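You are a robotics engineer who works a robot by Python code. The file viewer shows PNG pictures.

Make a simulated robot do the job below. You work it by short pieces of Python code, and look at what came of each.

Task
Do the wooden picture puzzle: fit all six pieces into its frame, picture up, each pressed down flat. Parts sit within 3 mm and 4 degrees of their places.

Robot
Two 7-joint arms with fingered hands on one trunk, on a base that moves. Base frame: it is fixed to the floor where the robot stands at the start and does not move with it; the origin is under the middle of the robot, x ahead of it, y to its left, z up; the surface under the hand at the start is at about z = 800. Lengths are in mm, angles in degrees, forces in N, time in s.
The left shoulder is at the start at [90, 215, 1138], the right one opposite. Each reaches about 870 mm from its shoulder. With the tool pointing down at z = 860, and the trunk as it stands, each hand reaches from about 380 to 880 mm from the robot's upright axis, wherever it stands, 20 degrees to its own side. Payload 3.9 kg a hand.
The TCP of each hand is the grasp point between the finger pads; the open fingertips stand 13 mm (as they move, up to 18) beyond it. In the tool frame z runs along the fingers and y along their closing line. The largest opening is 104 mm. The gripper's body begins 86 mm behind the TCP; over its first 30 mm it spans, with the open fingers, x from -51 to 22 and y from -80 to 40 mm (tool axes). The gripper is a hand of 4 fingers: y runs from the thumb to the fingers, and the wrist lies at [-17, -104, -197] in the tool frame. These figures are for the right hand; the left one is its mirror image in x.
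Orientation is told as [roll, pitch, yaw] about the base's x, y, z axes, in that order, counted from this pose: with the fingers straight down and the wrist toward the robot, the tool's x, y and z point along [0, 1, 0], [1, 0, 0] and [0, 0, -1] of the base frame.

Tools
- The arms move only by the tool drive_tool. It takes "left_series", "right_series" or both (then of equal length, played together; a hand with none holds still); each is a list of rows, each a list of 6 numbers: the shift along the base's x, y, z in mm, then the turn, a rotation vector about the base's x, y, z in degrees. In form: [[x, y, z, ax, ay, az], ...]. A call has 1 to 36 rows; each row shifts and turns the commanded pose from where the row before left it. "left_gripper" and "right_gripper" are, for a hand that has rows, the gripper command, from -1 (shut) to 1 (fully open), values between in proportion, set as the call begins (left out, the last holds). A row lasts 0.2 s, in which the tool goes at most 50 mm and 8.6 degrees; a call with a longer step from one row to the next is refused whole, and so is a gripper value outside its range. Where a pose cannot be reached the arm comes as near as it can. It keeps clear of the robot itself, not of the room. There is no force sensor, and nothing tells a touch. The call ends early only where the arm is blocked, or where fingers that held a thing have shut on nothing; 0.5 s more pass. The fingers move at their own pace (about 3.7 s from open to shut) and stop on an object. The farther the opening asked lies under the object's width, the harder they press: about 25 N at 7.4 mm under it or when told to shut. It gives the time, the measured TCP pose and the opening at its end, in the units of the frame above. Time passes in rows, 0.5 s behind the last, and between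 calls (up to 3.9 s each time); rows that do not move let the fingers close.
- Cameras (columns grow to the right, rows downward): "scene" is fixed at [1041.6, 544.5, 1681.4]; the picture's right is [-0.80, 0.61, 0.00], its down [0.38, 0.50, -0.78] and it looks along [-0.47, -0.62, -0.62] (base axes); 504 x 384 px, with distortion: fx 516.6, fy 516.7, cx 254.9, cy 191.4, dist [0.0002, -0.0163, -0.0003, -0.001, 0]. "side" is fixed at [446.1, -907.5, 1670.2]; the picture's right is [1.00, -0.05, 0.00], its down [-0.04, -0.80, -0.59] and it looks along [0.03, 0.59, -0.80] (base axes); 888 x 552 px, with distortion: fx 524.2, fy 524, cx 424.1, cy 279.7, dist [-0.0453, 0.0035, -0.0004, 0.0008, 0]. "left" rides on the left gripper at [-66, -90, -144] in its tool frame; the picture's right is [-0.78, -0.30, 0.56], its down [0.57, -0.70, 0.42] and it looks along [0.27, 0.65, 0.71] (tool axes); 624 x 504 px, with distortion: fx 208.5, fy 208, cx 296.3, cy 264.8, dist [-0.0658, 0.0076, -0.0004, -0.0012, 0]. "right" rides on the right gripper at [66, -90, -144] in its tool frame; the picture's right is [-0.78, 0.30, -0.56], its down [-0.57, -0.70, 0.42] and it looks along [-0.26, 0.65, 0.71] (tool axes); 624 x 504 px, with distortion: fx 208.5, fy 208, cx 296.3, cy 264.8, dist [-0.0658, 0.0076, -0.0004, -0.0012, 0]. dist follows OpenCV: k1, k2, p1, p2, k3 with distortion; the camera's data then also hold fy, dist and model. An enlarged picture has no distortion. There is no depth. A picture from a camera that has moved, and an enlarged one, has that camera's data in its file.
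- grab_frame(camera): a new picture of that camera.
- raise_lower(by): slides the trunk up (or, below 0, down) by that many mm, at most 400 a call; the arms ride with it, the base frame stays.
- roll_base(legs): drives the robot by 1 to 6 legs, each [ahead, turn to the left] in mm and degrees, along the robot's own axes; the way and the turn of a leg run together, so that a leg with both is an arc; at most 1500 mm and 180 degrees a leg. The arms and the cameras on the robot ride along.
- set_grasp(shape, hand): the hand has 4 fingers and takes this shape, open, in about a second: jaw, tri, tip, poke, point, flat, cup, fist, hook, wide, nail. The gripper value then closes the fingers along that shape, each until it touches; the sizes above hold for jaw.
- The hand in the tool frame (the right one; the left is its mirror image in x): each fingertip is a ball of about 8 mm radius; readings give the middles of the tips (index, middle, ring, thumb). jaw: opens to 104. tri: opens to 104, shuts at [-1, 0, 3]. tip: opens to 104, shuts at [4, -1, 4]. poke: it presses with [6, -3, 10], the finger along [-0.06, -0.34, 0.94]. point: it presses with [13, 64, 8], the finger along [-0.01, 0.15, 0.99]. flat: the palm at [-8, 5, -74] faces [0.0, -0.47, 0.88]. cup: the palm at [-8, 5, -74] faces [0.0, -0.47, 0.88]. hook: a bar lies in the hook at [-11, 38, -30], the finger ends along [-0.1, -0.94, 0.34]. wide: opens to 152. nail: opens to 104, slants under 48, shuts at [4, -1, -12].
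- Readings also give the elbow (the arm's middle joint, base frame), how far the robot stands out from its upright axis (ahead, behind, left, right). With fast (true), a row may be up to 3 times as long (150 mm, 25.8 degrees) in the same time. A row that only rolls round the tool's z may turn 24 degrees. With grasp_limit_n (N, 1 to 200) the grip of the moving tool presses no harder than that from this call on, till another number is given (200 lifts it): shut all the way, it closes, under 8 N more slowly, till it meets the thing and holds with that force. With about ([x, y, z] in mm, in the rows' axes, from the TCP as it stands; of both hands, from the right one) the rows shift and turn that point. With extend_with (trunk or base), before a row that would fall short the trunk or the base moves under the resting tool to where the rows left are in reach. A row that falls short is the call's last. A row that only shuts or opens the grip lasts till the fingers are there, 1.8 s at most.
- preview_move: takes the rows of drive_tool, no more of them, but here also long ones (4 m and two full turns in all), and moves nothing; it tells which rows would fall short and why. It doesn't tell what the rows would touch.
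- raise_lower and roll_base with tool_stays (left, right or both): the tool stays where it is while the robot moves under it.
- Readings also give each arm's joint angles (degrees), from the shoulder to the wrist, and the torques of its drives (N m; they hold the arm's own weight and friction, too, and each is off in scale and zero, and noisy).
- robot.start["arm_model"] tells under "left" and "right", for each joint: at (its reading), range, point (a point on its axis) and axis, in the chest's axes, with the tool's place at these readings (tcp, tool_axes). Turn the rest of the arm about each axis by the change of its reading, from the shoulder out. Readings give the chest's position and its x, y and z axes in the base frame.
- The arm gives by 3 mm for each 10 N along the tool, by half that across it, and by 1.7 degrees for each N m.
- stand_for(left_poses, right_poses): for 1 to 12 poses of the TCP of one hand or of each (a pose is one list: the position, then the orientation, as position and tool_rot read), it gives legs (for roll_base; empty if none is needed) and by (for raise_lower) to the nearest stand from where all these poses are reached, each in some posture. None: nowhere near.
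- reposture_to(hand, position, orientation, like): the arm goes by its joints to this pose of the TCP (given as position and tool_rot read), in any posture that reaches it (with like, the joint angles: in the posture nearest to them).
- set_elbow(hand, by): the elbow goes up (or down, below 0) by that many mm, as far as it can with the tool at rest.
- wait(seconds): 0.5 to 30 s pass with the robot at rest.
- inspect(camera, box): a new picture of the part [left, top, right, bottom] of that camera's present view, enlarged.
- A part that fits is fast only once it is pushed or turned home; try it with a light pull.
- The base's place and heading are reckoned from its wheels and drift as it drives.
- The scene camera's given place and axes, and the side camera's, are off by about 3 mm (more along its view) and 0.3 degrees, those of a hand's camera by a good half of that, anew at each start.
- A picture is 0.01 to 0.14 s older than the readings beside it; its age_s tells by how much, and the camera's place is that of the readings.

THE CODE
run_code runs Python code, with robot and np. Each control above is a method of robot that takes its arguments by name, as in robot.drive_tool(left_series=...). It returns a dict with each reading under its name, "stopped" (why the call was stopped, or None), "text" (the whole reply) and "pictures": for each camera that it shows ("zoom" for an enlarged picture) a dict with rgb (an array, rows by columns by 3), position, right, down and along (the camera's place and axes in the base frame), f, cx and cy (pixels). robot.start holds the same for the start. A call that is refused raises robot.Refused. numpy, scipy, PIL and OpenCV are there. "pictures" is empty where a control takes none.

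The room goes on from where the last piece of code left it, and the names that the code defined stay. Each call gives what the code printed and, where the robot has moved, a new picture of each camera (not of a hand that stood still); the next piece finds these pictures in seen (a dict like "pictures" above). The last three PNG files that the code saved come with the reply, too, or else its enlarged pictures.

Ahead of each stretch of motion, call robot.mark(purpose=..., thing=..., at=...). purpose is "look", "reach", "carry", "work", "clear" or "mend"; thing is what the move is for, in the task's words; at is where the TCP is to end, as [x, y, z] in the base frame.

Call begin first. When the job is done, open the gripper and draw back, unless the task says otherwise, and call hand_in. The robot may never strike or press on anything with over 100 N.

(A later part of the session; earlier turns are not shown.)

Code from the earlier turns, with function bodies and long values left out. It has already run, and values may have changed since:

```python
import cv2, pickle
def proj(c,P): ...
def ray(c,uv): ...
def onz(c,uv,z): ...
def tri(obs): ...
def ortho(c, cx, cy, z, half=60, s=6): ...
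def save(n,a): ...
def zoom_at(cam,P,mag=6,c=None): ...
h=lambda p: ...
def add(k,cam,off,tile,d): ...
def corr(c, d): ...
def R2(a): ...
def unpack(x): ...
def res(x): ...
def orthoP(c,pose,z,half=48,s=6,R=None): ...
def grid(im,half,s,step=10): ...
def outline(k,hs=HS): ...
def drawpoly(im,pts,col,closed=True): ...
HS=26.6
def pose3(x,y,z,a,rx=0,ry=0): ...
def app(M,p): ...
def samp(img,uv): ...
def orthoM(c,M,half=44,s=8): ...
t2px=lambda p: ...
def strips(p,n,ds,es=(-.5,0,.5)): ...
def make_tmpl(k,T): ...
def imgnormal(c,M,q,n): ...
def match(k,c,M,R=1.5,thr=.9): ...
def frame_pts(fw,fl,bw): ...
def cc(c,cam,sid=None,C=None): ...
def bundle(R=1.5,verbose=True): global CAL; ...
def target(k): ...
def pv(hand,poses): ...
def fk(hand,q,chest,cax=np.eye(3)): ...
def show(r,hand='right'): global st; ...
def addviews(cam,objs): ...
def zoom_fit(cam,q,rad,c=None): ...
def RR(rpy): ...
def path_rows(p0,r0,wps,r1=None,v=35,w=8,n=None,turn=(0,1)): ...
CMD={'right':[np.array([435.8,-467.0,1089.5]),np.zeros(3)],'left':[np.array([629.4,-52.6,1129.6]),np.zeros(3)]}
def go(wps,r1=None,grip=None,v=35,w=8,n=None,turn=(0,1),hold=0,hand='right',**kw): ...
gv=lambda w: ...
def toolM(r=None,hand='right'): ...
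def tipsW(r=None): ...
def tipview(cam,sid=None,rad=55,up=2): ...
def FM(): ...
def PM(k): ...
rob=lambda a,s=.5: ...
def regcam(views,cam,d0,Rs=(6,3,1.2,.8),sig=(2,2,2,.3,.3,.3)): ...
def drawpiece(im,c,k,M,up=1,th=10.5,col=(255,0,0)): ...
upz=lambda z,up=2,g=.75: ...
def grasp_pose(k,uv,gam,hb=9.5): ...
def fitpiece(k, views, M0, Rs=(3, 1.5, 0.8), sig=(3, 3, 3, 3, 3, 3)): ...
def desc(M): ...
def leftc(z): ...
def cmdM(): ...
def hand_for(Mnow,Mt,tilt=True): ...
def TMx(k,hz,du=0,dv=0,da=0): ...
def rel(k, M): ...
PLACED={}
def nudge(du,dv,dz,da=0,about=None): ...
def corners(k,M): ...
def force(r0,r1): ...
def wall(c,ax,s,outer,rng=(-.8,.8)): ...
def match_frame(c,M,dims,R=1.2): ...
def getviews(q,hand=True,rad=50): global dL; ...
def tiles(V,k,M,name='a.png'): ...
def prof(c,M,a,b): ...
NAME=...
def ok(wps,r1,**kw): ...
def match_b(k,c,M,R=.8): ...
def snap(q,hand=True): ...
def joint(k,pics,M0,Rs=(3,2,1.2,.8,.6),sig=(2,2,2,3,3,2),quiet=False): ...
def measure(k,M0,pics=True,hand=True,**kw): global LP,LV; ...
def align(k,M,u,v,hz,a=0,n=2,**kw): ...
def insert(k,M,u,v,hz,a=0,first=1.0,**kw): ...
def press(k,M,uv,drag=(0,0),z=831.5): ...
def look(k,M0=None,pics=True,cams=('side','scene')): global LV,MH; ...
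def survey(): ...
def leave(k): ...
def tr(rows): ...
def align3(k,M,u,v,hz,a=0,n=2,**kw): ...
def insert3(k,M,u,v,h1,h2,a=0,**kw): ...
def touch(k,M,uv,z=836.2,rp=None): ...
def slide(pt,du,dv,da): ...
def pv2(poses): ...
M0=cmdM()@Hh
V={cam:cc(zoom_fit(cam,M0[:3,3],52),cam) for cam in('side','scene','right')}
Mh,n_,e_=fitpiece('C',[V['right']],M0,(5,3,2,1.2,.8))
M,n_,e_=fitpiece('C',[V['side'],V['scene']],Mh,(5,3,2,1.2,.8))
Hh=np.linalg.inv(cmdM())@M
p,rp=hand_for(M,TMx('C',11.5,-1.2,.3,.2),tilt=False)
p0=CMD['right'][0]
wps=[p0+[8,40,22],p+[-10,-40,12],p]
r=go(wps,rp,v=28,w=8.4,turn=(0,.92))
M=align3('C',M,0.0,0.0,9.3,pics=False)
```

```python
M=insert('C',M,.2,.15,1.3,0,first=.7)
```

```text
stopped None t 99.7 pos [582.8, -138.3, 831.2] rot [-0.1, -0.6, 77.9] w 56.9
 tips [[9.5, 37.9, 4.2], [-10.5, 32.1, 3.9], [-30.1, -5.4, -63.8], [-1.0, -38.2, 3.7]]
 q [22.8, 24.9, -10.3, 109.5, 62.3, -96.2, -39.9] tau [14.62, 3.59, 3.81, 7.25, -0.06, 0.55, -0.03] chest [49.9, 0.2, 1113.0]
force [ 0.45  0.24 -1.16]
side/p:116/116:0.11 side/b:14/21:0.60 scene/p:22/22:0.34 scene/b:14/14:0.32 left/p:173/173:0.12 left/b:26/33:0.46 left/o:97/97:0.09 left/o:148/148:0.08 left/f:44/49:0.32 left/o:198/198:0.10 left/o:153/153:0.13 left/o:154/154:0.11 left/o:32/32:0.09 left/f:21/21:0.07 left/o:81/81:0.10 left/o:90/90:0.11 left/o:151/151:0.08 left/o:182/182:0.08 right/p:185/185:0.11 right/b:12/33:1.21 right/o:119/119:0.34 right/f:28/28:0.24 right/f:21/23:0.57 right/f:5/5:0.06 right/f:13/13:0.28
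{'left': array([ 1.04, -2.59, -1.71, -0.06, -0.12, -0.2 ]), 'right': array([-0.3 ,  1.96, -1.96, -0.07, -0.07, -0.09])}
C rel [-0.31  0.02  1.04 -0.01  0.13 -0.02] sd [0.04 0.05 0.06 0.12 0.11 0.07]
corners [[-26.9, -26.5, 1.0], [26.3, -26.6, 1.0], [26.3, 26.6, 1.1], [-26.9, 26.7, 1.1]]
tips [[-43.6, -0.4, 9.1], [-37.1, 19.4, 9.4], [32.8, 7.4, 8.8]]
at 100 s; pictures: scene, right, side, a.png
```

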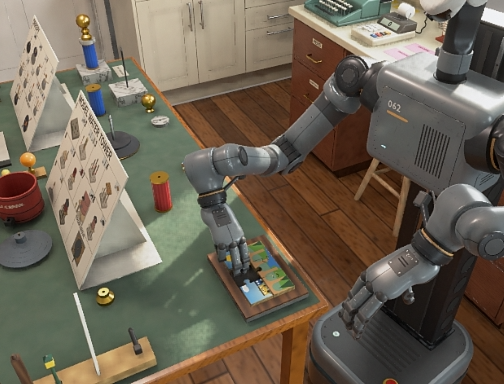

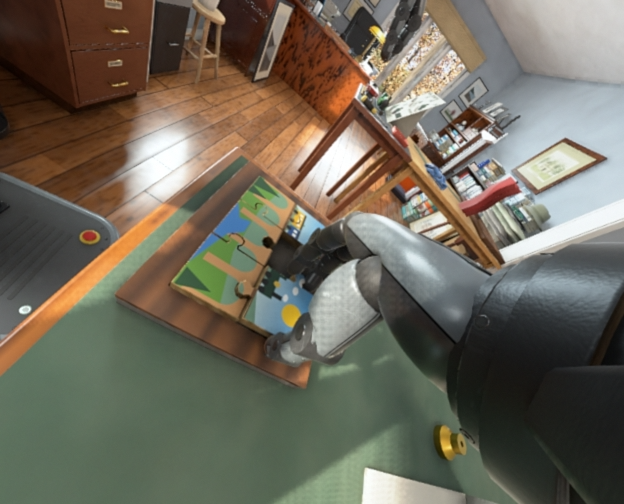

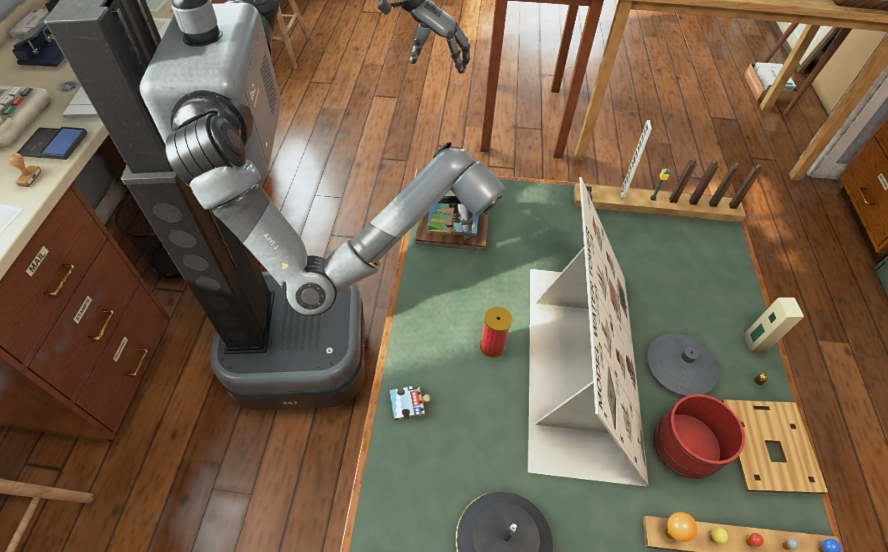

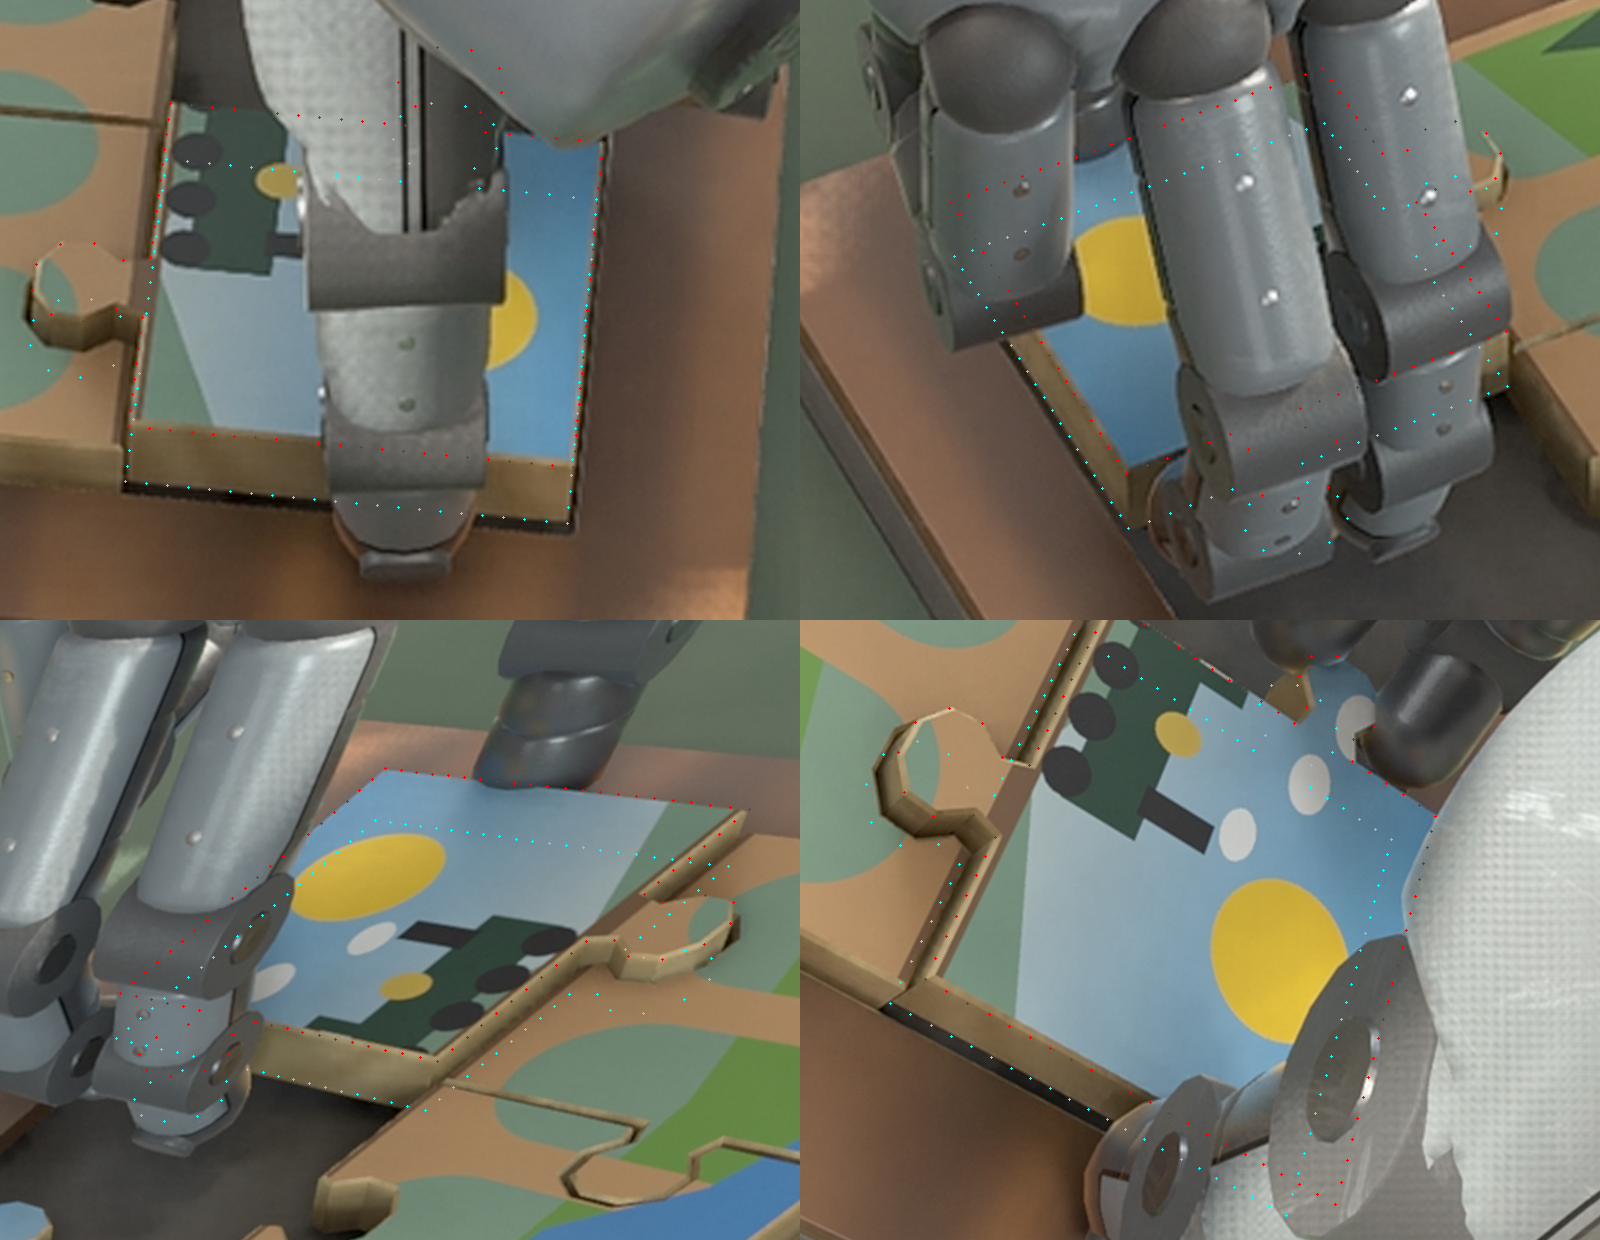

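```python
p,rp=nudge(.65,.1,-.7)
r=go([p],rp,n=1)
r=go([p],rp,n=1,grip=gv(70))
survey();M=measure('C',TMx('C',-3.3))
```

```text
1 rows; cmd [ 581.54 -137.26  831.56] [ 0.14 -0.81 78.  ]
stopped None t 100.3 pos [583.2, -138.6, 829.8] rot [-0.1, -0.6, 77.9] w 56.9
 tips [[9.5, 37.9, 4.2], [-10.5, 32.1, 3.9], [-30.1, -5.4, -63.8], [-1.0, -38.2, 3.7]]
 q [22.6, 25.0, -10.2, 109.7, 62.3, -96.2, -40.0] tau [14.45, 4.58, 3.95, 7.77, 0.01, 0.46, -0.03] chest [49.9, 0.2, 1113.0]
1 rows; cmd [ 581.54 -137.26  831.56] [ 0.14 -0.81 78.  ]
stopped None t 101.5 pos [583.2, -138.7, 829.9] rot [-0.1, -0.6, 77.9] w 71.4
 tips [[10.5, 42.5, 4.3], [-10.9, 42.8, 3.6], [-30.1, -7.2, -55.7], [0.1, -43.9, 2.7]]
 q [22.6, 25.0, -10.2, 109.7, 62.4, -96.2, -40.0] tau [15.1, 4.42, 4.08, 7.31, -0.04, 0.42, 0.04] chest [49.9, 0.2, 1113.0]
placed B [ 0.32 -0.16 -3.23  0.86  0.09 -0.01] [0, 200] 0.04
placed A [ 0.71 -0.61 -3.25  0.6   0.19 -0.05] [10, 176] 0.07
placed F [ 0.14  0.13 -3.14 -0.32  0.05  0.04] [54, 159] 0.09
placed E [ 0.45  0.18 -3.2   0.15 -0.01  0.  ] [186, 156] 0.08
side/p:117/117:0.09 side/b:21/25:0.55 scene/p:18/18:0.19 scene/b:15/15:0.50 left/p:174/174:0.10 left/b:30/34:0.49 left/o:43/43:0.09 left/o:118/118:0.08 left/o:149/149:0.07 left/f:41/46:0.20 left/o:198/198:0.08 left/o:156/156:0.11 left/o:154/154:0.16 left/o:32/33:0.11 left/f:23/24:0.10 left/o:81/81:0.13 left/o:89/89:0.10 left/o:147/147:0.05 left/o:186/186:0.09 right/p:187/187:0.11 right/b:10/33:1.28 right/o:116/116:0.11 right/f:27/27:0.07 right/f:22/23:0.34 right/f:7/7:0.21 right/f:14/14:0.36
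{'left': array([ 1.11, -2.55, -1.69, -0.07, -0.12, -0.22]), 'right': array([ 0.04,  1.93, -1.83, -0.05, -0.07, -0.02])}
C rel [ 0.32 -0.52 -3.22  0.89 -0.01 -0.06] sd [0.04 0.04 0.05 0.12 0.11 0.06]
corners [[-25.8, -27.5, -3.2], [27.3, -26.7, -3.2], [26.5, 26.5, -3.2], [-26.7, 25.7, -3.3]]
tips [[-47.9, -0.8, 7.7], [-47.5, 20.6, 8.5], [38.8, 6.6, 8.5]]
at 102 s; pictures: scene, right, side, a.png
```

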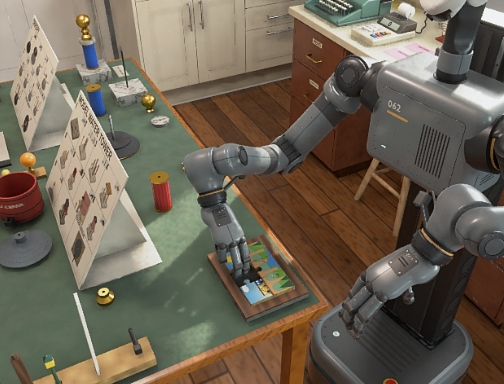

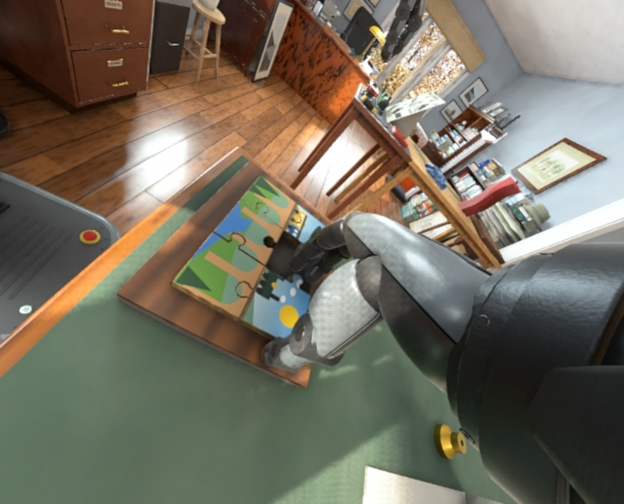

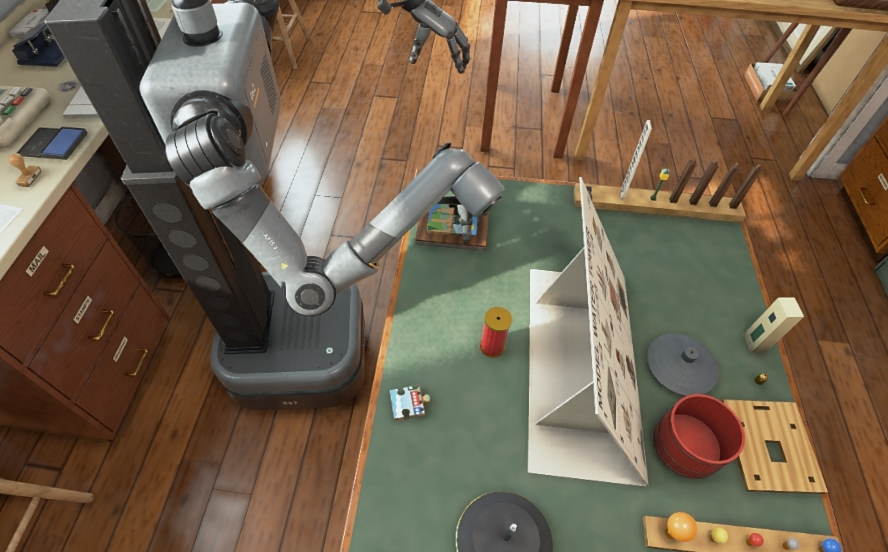

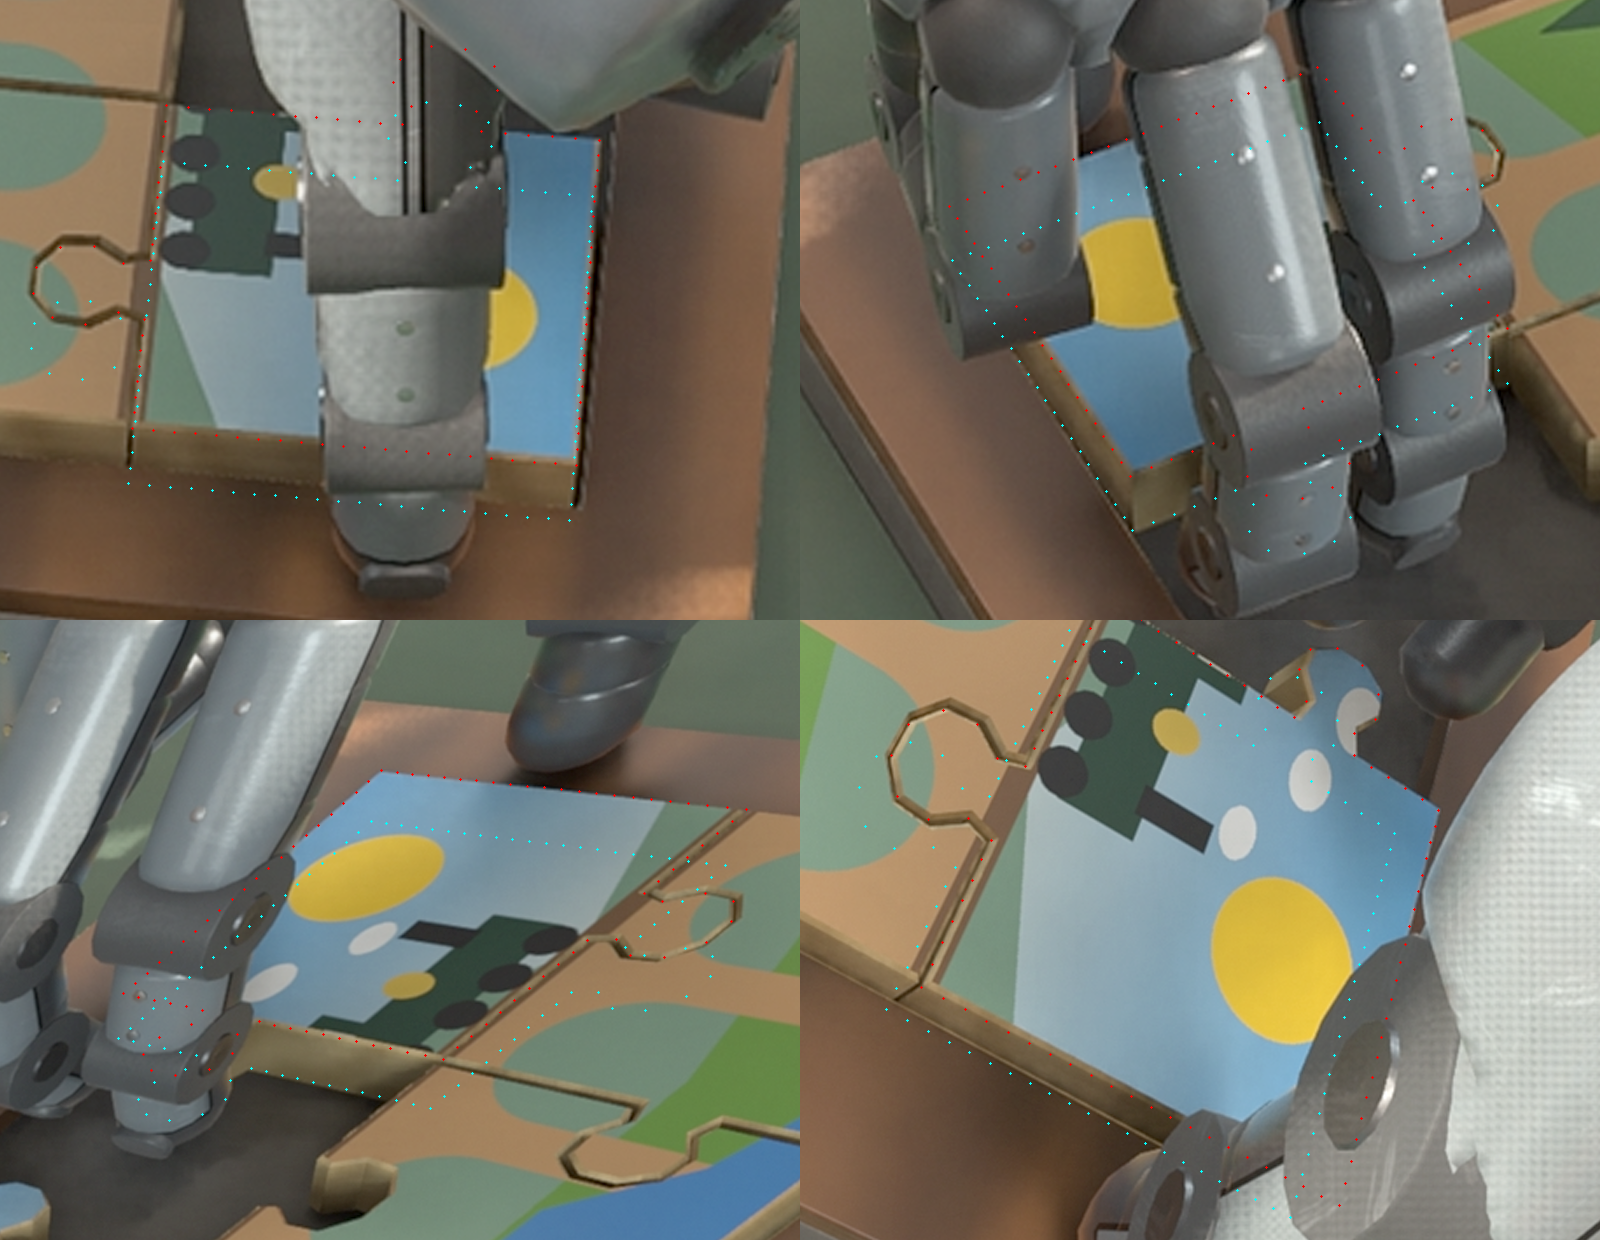

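```python
r0,pt=touch('C',M,(0,0),z=831.5)
r1=go([pt],n=4);print(force(r0,r1));PLACED['C']=M
leave('C')
g,psi=grasp_pose('D',(-.3,-13.0),180);g[2]=817.3;print(g,psi)
wps=[[545,-200,866],[470,-400,866],g+[0,14,30],g+[0,0,13]];ok(wps,[0,-.7,psi],v=40,w=8.4,turn=(0,.92))
robot.mark(purpose='reach',thing=NAME['D'],at=g.tolist())
r=go(wps,[0,-.7,psi],grip=gv(66),v=40,w=8.4,turn=(0,.92));print(r['right_elbow'])
survey();M=look('D')
```

```text
2 rows; cmd [ 581.54 -137.26  843.  ] [ 0.14 -0.81 78.  ]
stopped None t 102.3 pos [582.1, -137.5, 841.6] rot [-0.1, -0.6, 77.9] w 71.5
 tips [[10.5, 42.5, 4.3], [-10.9, 42.8, 3.6], [-30.8, -6.8, -54.1], [-0.6, -44.0, 2.8]]
 q [23.5, 24.3, -9.2, 110.2, 62.3, -98.0, -39.2] tau [15.36, 4.41, 4.05, 7.39, 0.08, 0.43, 0.01] chest [49.8, 0.2, 1112.8]
8 rows; cmd [ 573.65 -142.46  841.5 ] [ 0. -1. 78.]
stopped None t 105.5 pos [574.1, -143.6, 840.6] rot [-0.1, -0.6, 77.9] w 9.9
 tips [[8.6, 11.6, 3.3], [-11.4, 13.2, 4.1], [-30.8, -6.8, -54.1], [-0.2, -12.7, 2.9]]
 q [21.9, 24.9, -8.5, 112.0, 62.7, -98.4, -39.2] tau [14.35, 3.83, 3.62, 7.29, -0.09, 0.48, 0.02] chest [49.9, 0.2, 1112.8]
4 rows; cmd [ 573.65 -142.46  831.5 ] [ 0. -1. 78.]
stopped None t 106.8 pos [573.9, -144.4, 837.2] rot [-0.2, -0.6, 77.9] w 8.3
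 tips [[8.6, 11.6, 3.3], [-11.4, 13.2, 4.1], [-30.8, -6.8, -54.1], [0.3, -11.9, 3.0]]
 q [21.7, 24.8, -8.8, 111.5, 62.5, -97.9, -39.7] tau [9.57, 3.43, 0.6, 3.85, -0.03, -0.09, -0.11] chest [47.7, -0.6, 1113.1]
[  0.24   2.17 -12.03]
1 rows; cmd [ 573.65 -142.46  845.5 ] [ 0. -1. 78.]
stopped None t 107.4 pos [573.3, -143.5, 844.8] rot [0.1, -0.8, 77.8] w 8.2
 tips [[8.6, 11.6, 3.3], [-11.4, 13.2, 4.1], [-30.8, -6.8, -54.1], [0.0, -13.0, 2.9]]
 q [22.3, 25.0, -8.2, 111.9, 63.4, -98.8, -38.8] tau [14.67, 3.97, 4.28, 6.98, 0.07, 0.57, -0.08] chest [49.6, 0.3, 1112.5]
[ 449.36 -535.54  817.3 ] -81.7294010699967
25 rows; cmd [ 449.36 -535.54  830.3 ] [  0.    -0.7  -81.73]
stopped None t 112.5 pos [449.9, -536.5, 828.7] rot [-0.1, -0.6, -81.4] w 67.6
 tips [[9.5, 39.9, 4.5], [-10.7, 40.8, 4.5], [-30.8, -6.8, -54.1], [0.0, -42.8, 2.7]]
 q [0.5, 16.8, 21.0, 116.2, -17.7, -103.4, 55.1] tau [8.59, 7.64, 1.6, 7.84, -0.91, 0.49, -0.01] chest [48.5, -0.3, 1112.4]
[149.5, -315.3, 839.5]
placed B [ 0.34 -0.09 -3.22  0.85  0.09  0.01] [200, 200] 0.13
placed A [ 0.7  -0.56 -3.24  0.51  0.13 -0.02] [177, 176] 0.1
placed F [ 0.16  0.17 -3.15 -0.39  0.04 -0.01] [159, 159] 0.12
placed E [ 0.42  0.15 -3.22  0.15  0.03 -0.01] [186, 186] 0.11
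placed C [ 0.25 -0.6  -3.21  0.87 -0.02 -0.11] [199, 199] 0.15
D fixed [ 436.39 -537.18  813.56   98.33   -0.      0.  ] [30, 232] 0.07
D hand  [ 434.91 -537.21  813.01   98.28   -0.03   -0.01] [233] 0.08
tips in piece [[-41.2, -23.2, 11.0], [-42.2, -3.0, 11.1], [41.5, -13.3, 12.0]]
tips in piece (hand cam) [[-41.3, -24.7, 11.6], [-42.4, -4.5, 11.6], [41.3, -14.7, 12.6]]
at 113 s; pictures: scene, right, side, a.png
```

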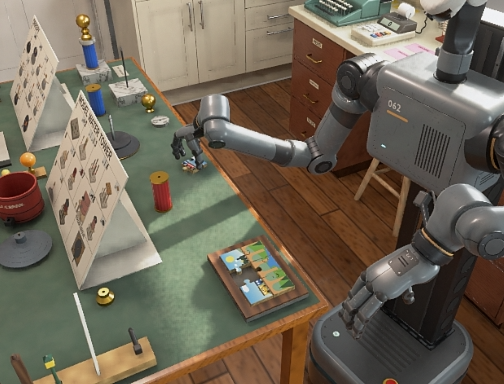

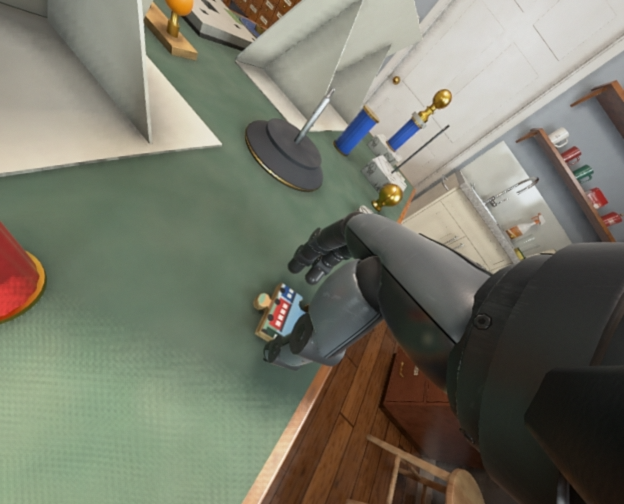

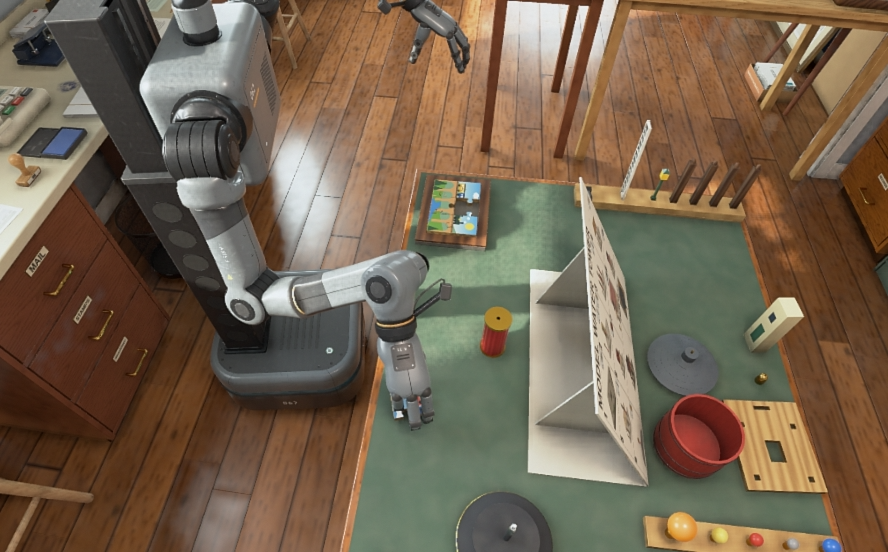

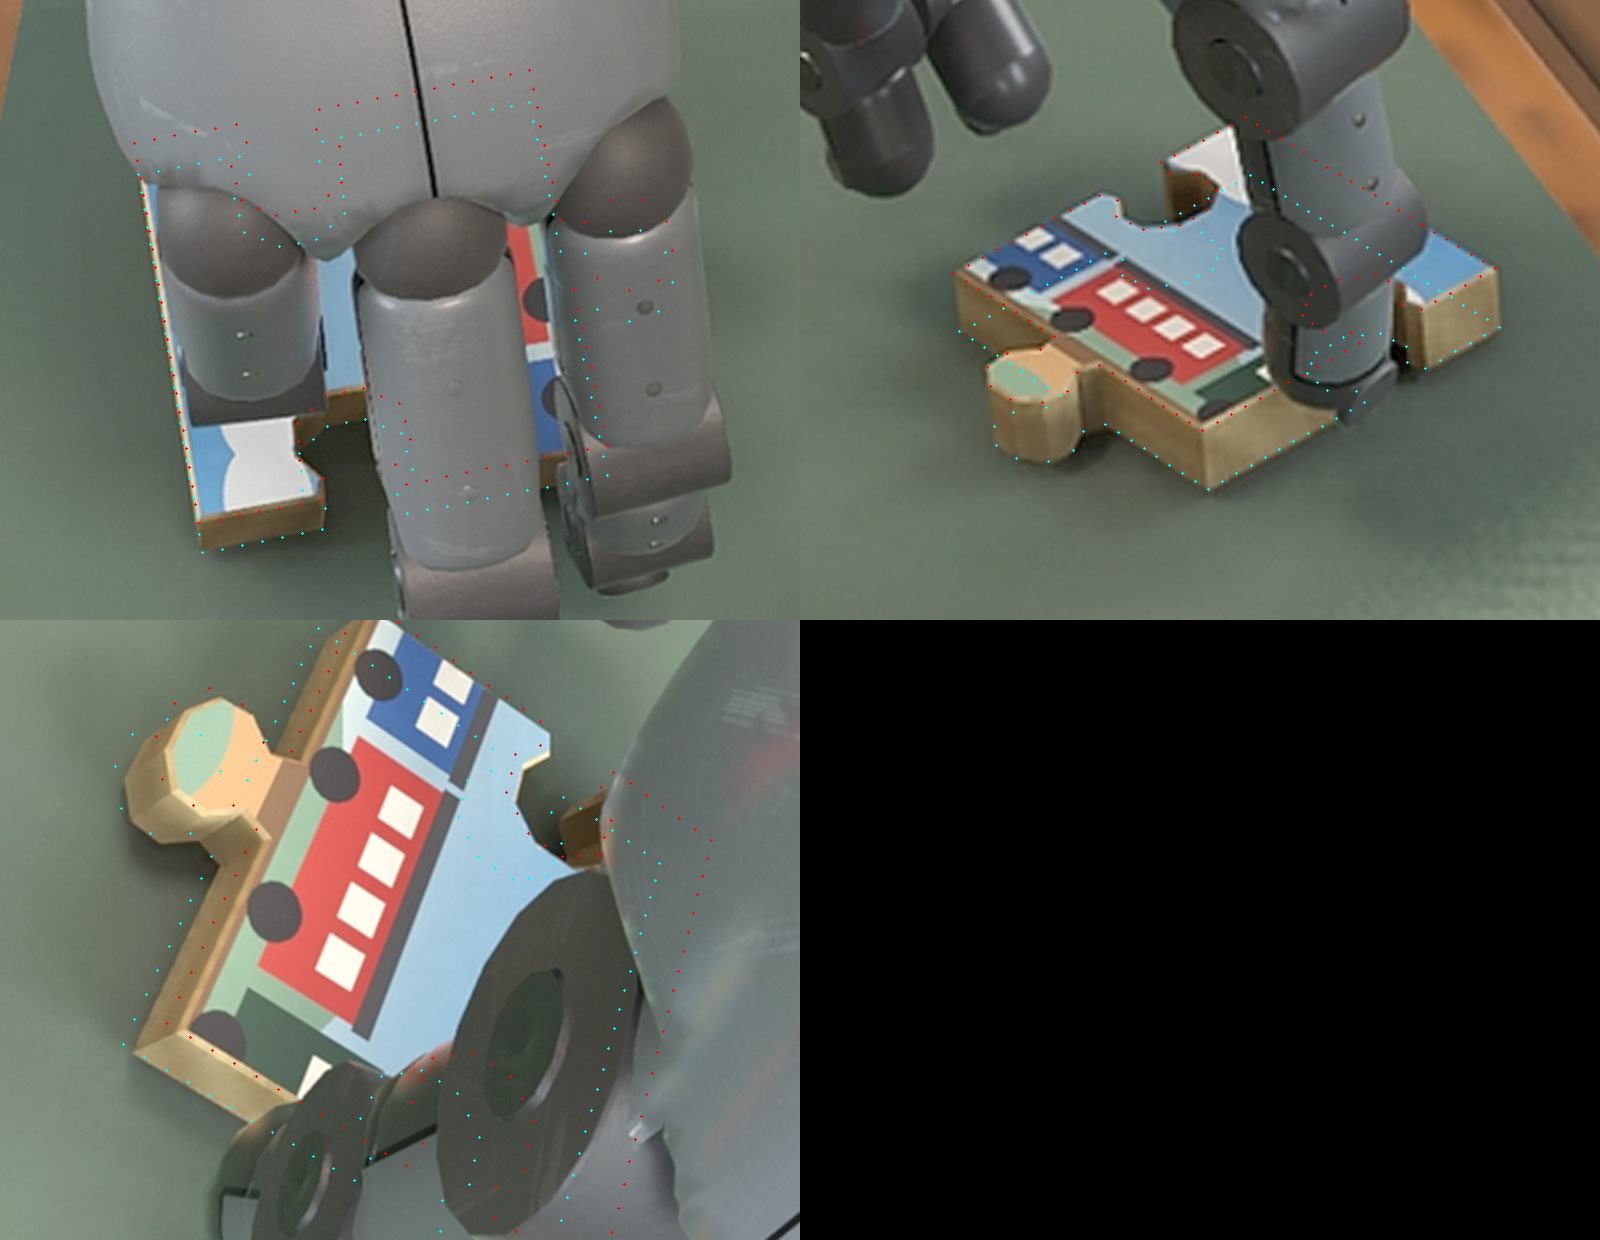

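```python
a,_=tipview('right',up=2);b,_=tipview('scene',up=4);c_,_=tipview('side',up=2)
save('a.png',a);save('b.png',b[400:1100,500:1500]);save('c.png',c_[200:1000,450:1350])
def poly(k,M): return app(np.linalg.inv(TMx('D',-3.2))@M,outline(k,HS))[:,:2].astype(np.float32)
def dens(P_): return np.vstack([a+(b-a)*np.linspace(0,1,6,endpoint=False)[:,None] for a,b in zip(P_,np.roll(P_,-1,0))])
def gaps(x):
    Dp=(outline('D',HS)@R2(x[2]).T+x[:2]).astype(np.float32);out={}
    for k in 'BCF':
        N=poly(k,PLACED[k]);out[k]=min([-cv2.pointPolygonTest(N,(float(q[0]),float(q[1])),True) for q in Dp]+[-cv2.pointPolygonTest(Dp,(float(q[0]),float(q[1])),True) for q in N])
    out['rim']=27.5-Dp[:,1].max();return out
from scipy.optimize import minimize
best=minimize(lambda x:-min(gaps(x).values()),[.3,-.2,-.3],method='Nelder-Mead').x;print(best,gaps(best),gaps(np.zeros(3)))
```

```text
[ 0.29 -0.25 -0.78] {'B': 0.006327952671922787, 'C': 0.006347801576687318, 'F': 0.20989008963146505, 'rim': np.float32(0.78902054)} {'B': 0.06772041320800781, 'C': -0.6276079867889489, 'F': 0.211165321502285, 'rim': np.float32(0.8999996)}
at 113 s; pictures: a.png, b.png, c.png
```

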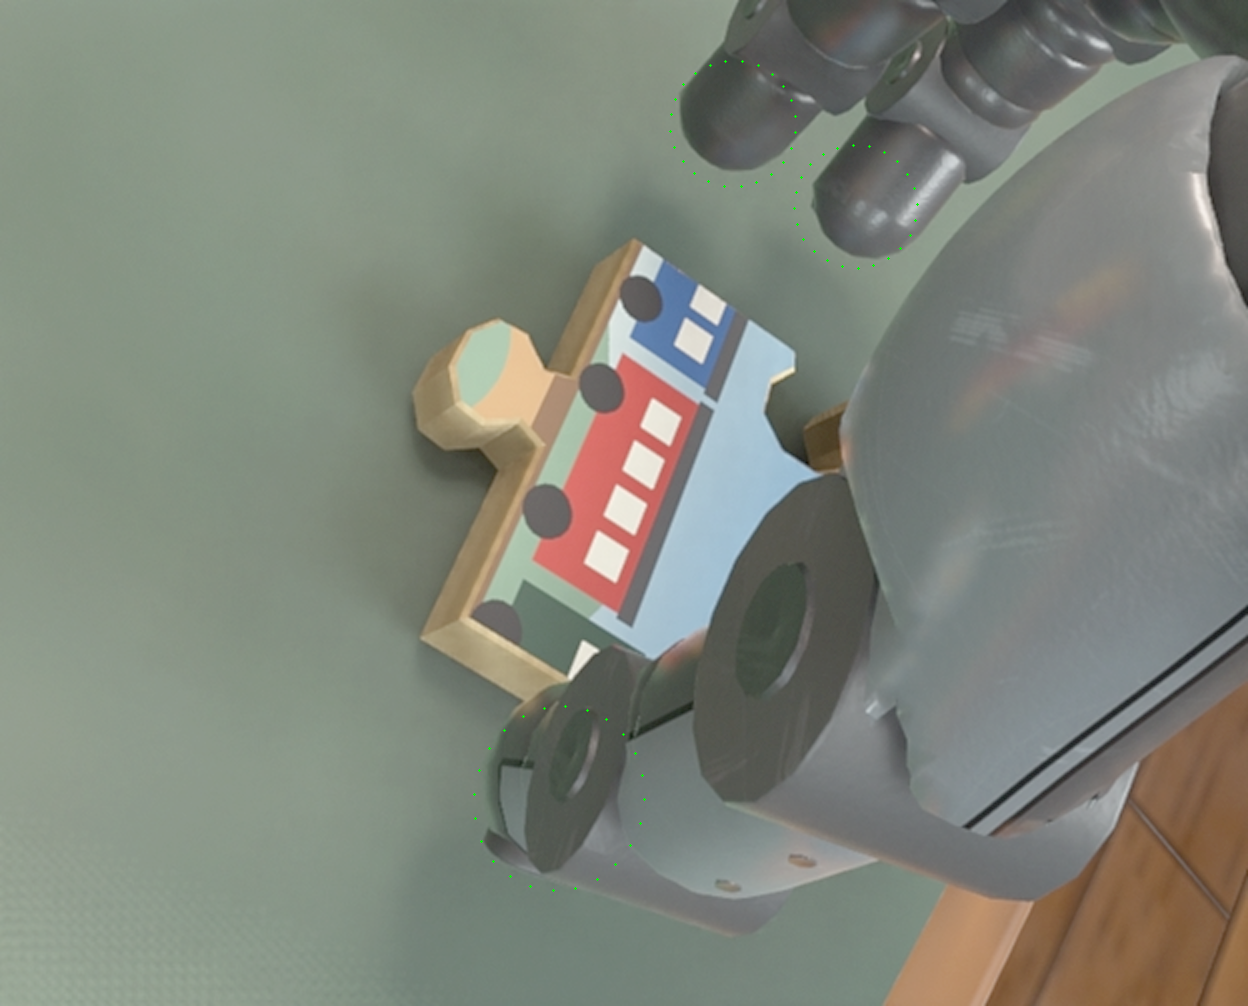

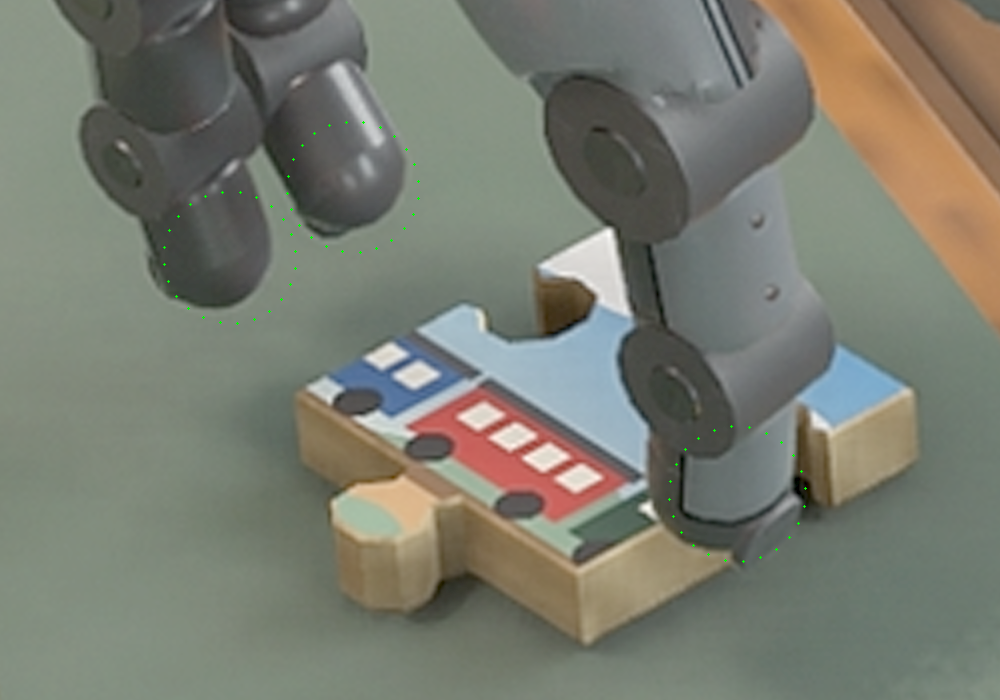

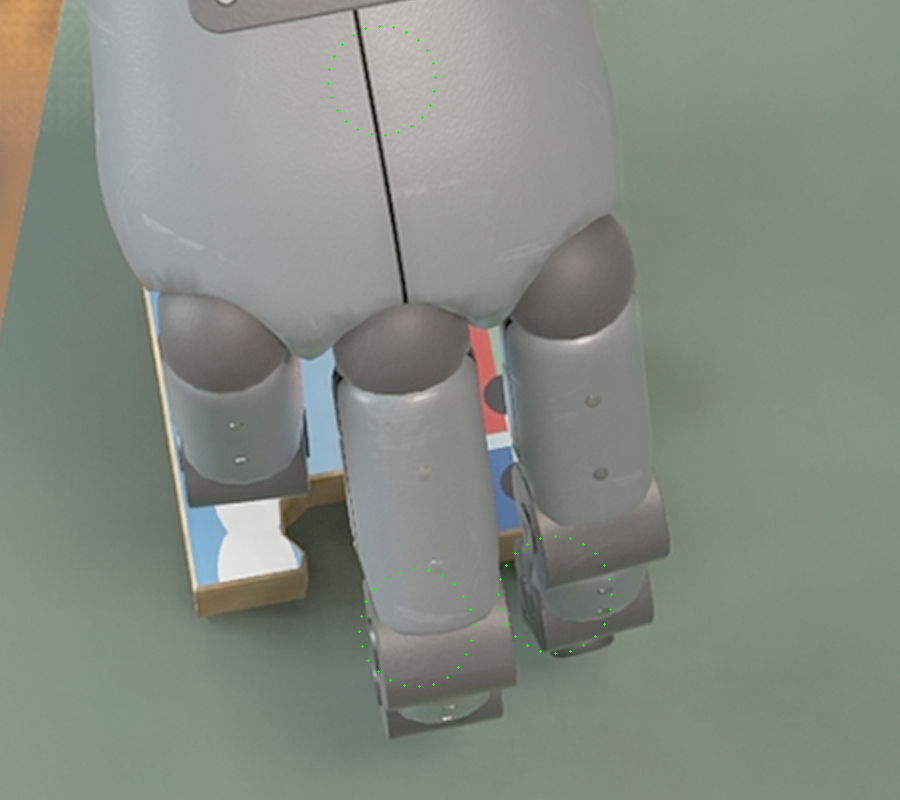

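```python
_,zr=tipview('right',up=2);_,zs=tipview('scene',up=4)
def inframe(c,M):
    Mi=np.linalg.inv(M);o=dict(c);o['position']=app(Mi,c['position'])
    for a in('right','down','along'): o[a]=Mi[:3,:3]@c[a]
    return o
cr=inframe(cc(zr,'right'),MH);cn_=inframe(cc(zs,'scene'),M)
u2=lambda p,up,o=(0,0):(np.array(p,float)+o+.5)/up-.5
for n,a,b in [('index',(737,113),(215,251)),('middle',(867,202),(349,173)),('thumb',(572,775),(722,480))]:
    print(n,*tri([(cr,u2(a,2)),(cn_,u2(b,4,(500,400)))]))
save('a.png',np.zeros((8,8,3)))
```

```text
index [-41.6  -25.15  12.96] [np.float64(0.27055502514662766), np.float64(0.27055502514657126)]
middle [-41.41  -4.26  14.26] [np.float64(0.3452575497813868), np.float64(0.3452575497812583)]
thumb [ 39.4  -14.16  13.22] [np.float64(0.3762570854024187), np.float64(0.3762570854024206)]
at 113 s; pictures: a.png
```

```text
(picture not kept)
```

```python
g,psi=grasp_pose('D',(-.3,-11.7),180);g[2]=816.9
r=go([g],v=9)
r=go([g],grip=-1,n=1,hold=2,grasp_limit_n=5)
M=look('D',M)
```

```text
2 rows; cmd [ 448.08 -535.72  816.9 ] [  0.    -0.7  -81.73]
stopped None t 113.3 pos [448.8, -537.2, 816.2] rot [-0.1, -0.6, -81.3] w 67.6
 tips [[9.5, 39.9, 4.5], [-10.7, 40.8, 4.5], [-30.8, -6.8, -54.1], [0.0, -42.8, 2.7]]
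 q [-1.1, 16.6, 20.3, 115.5, -17.3, -101.6, 56.5] tau [9.35, 7.87, 2.11, 8.54, -0.94, 0.34, -0.07] chest [49.5, -0.1, 1112.8]
3 rows; cmd [ 448.08 -535.72  816.9 ] [  0.    -0.7  -81.73]
stopped None t 115.3 pos [448.9, -537.2, 816.7] rot [-0.1, -0.6, -81.3] w 47.8
 tips [[10.0, 30.0, 4.5], [-11.4, 30.2, 4.1], [-29.1, -6.6, -60.7], [-0.1, -36.5, 2.9]]
 q [-1.0, 16.7, 20.3, 115.5, -17.4, -101.6, 56.4] tau [8.87, 8.1, 1.81, 8.08, -0.94, 0.34, -0.03] chest [49.5, -0.0, 1112.8]
D fixed [ 435.92 -537.17  813.59   97.37   -0.02   -0.01] [19, 217] 0.1
D hand  [ 434.28 -537.71  813.02   97.21   -0.11   -0.08] [228] 0.1
tips in piece [[-31.5, -23.6, -1.1], [-32.2, -2.2, -0.7], [34.8, -11.9, -0.2]]
tips in piece (hand cam) [[-31.1, -25.3, -0.6], [-31.9, -3.9, -0.2], [35.1, -13.5, 0.5]]
at 115 s; pictures: scene, right, side, a.png
```

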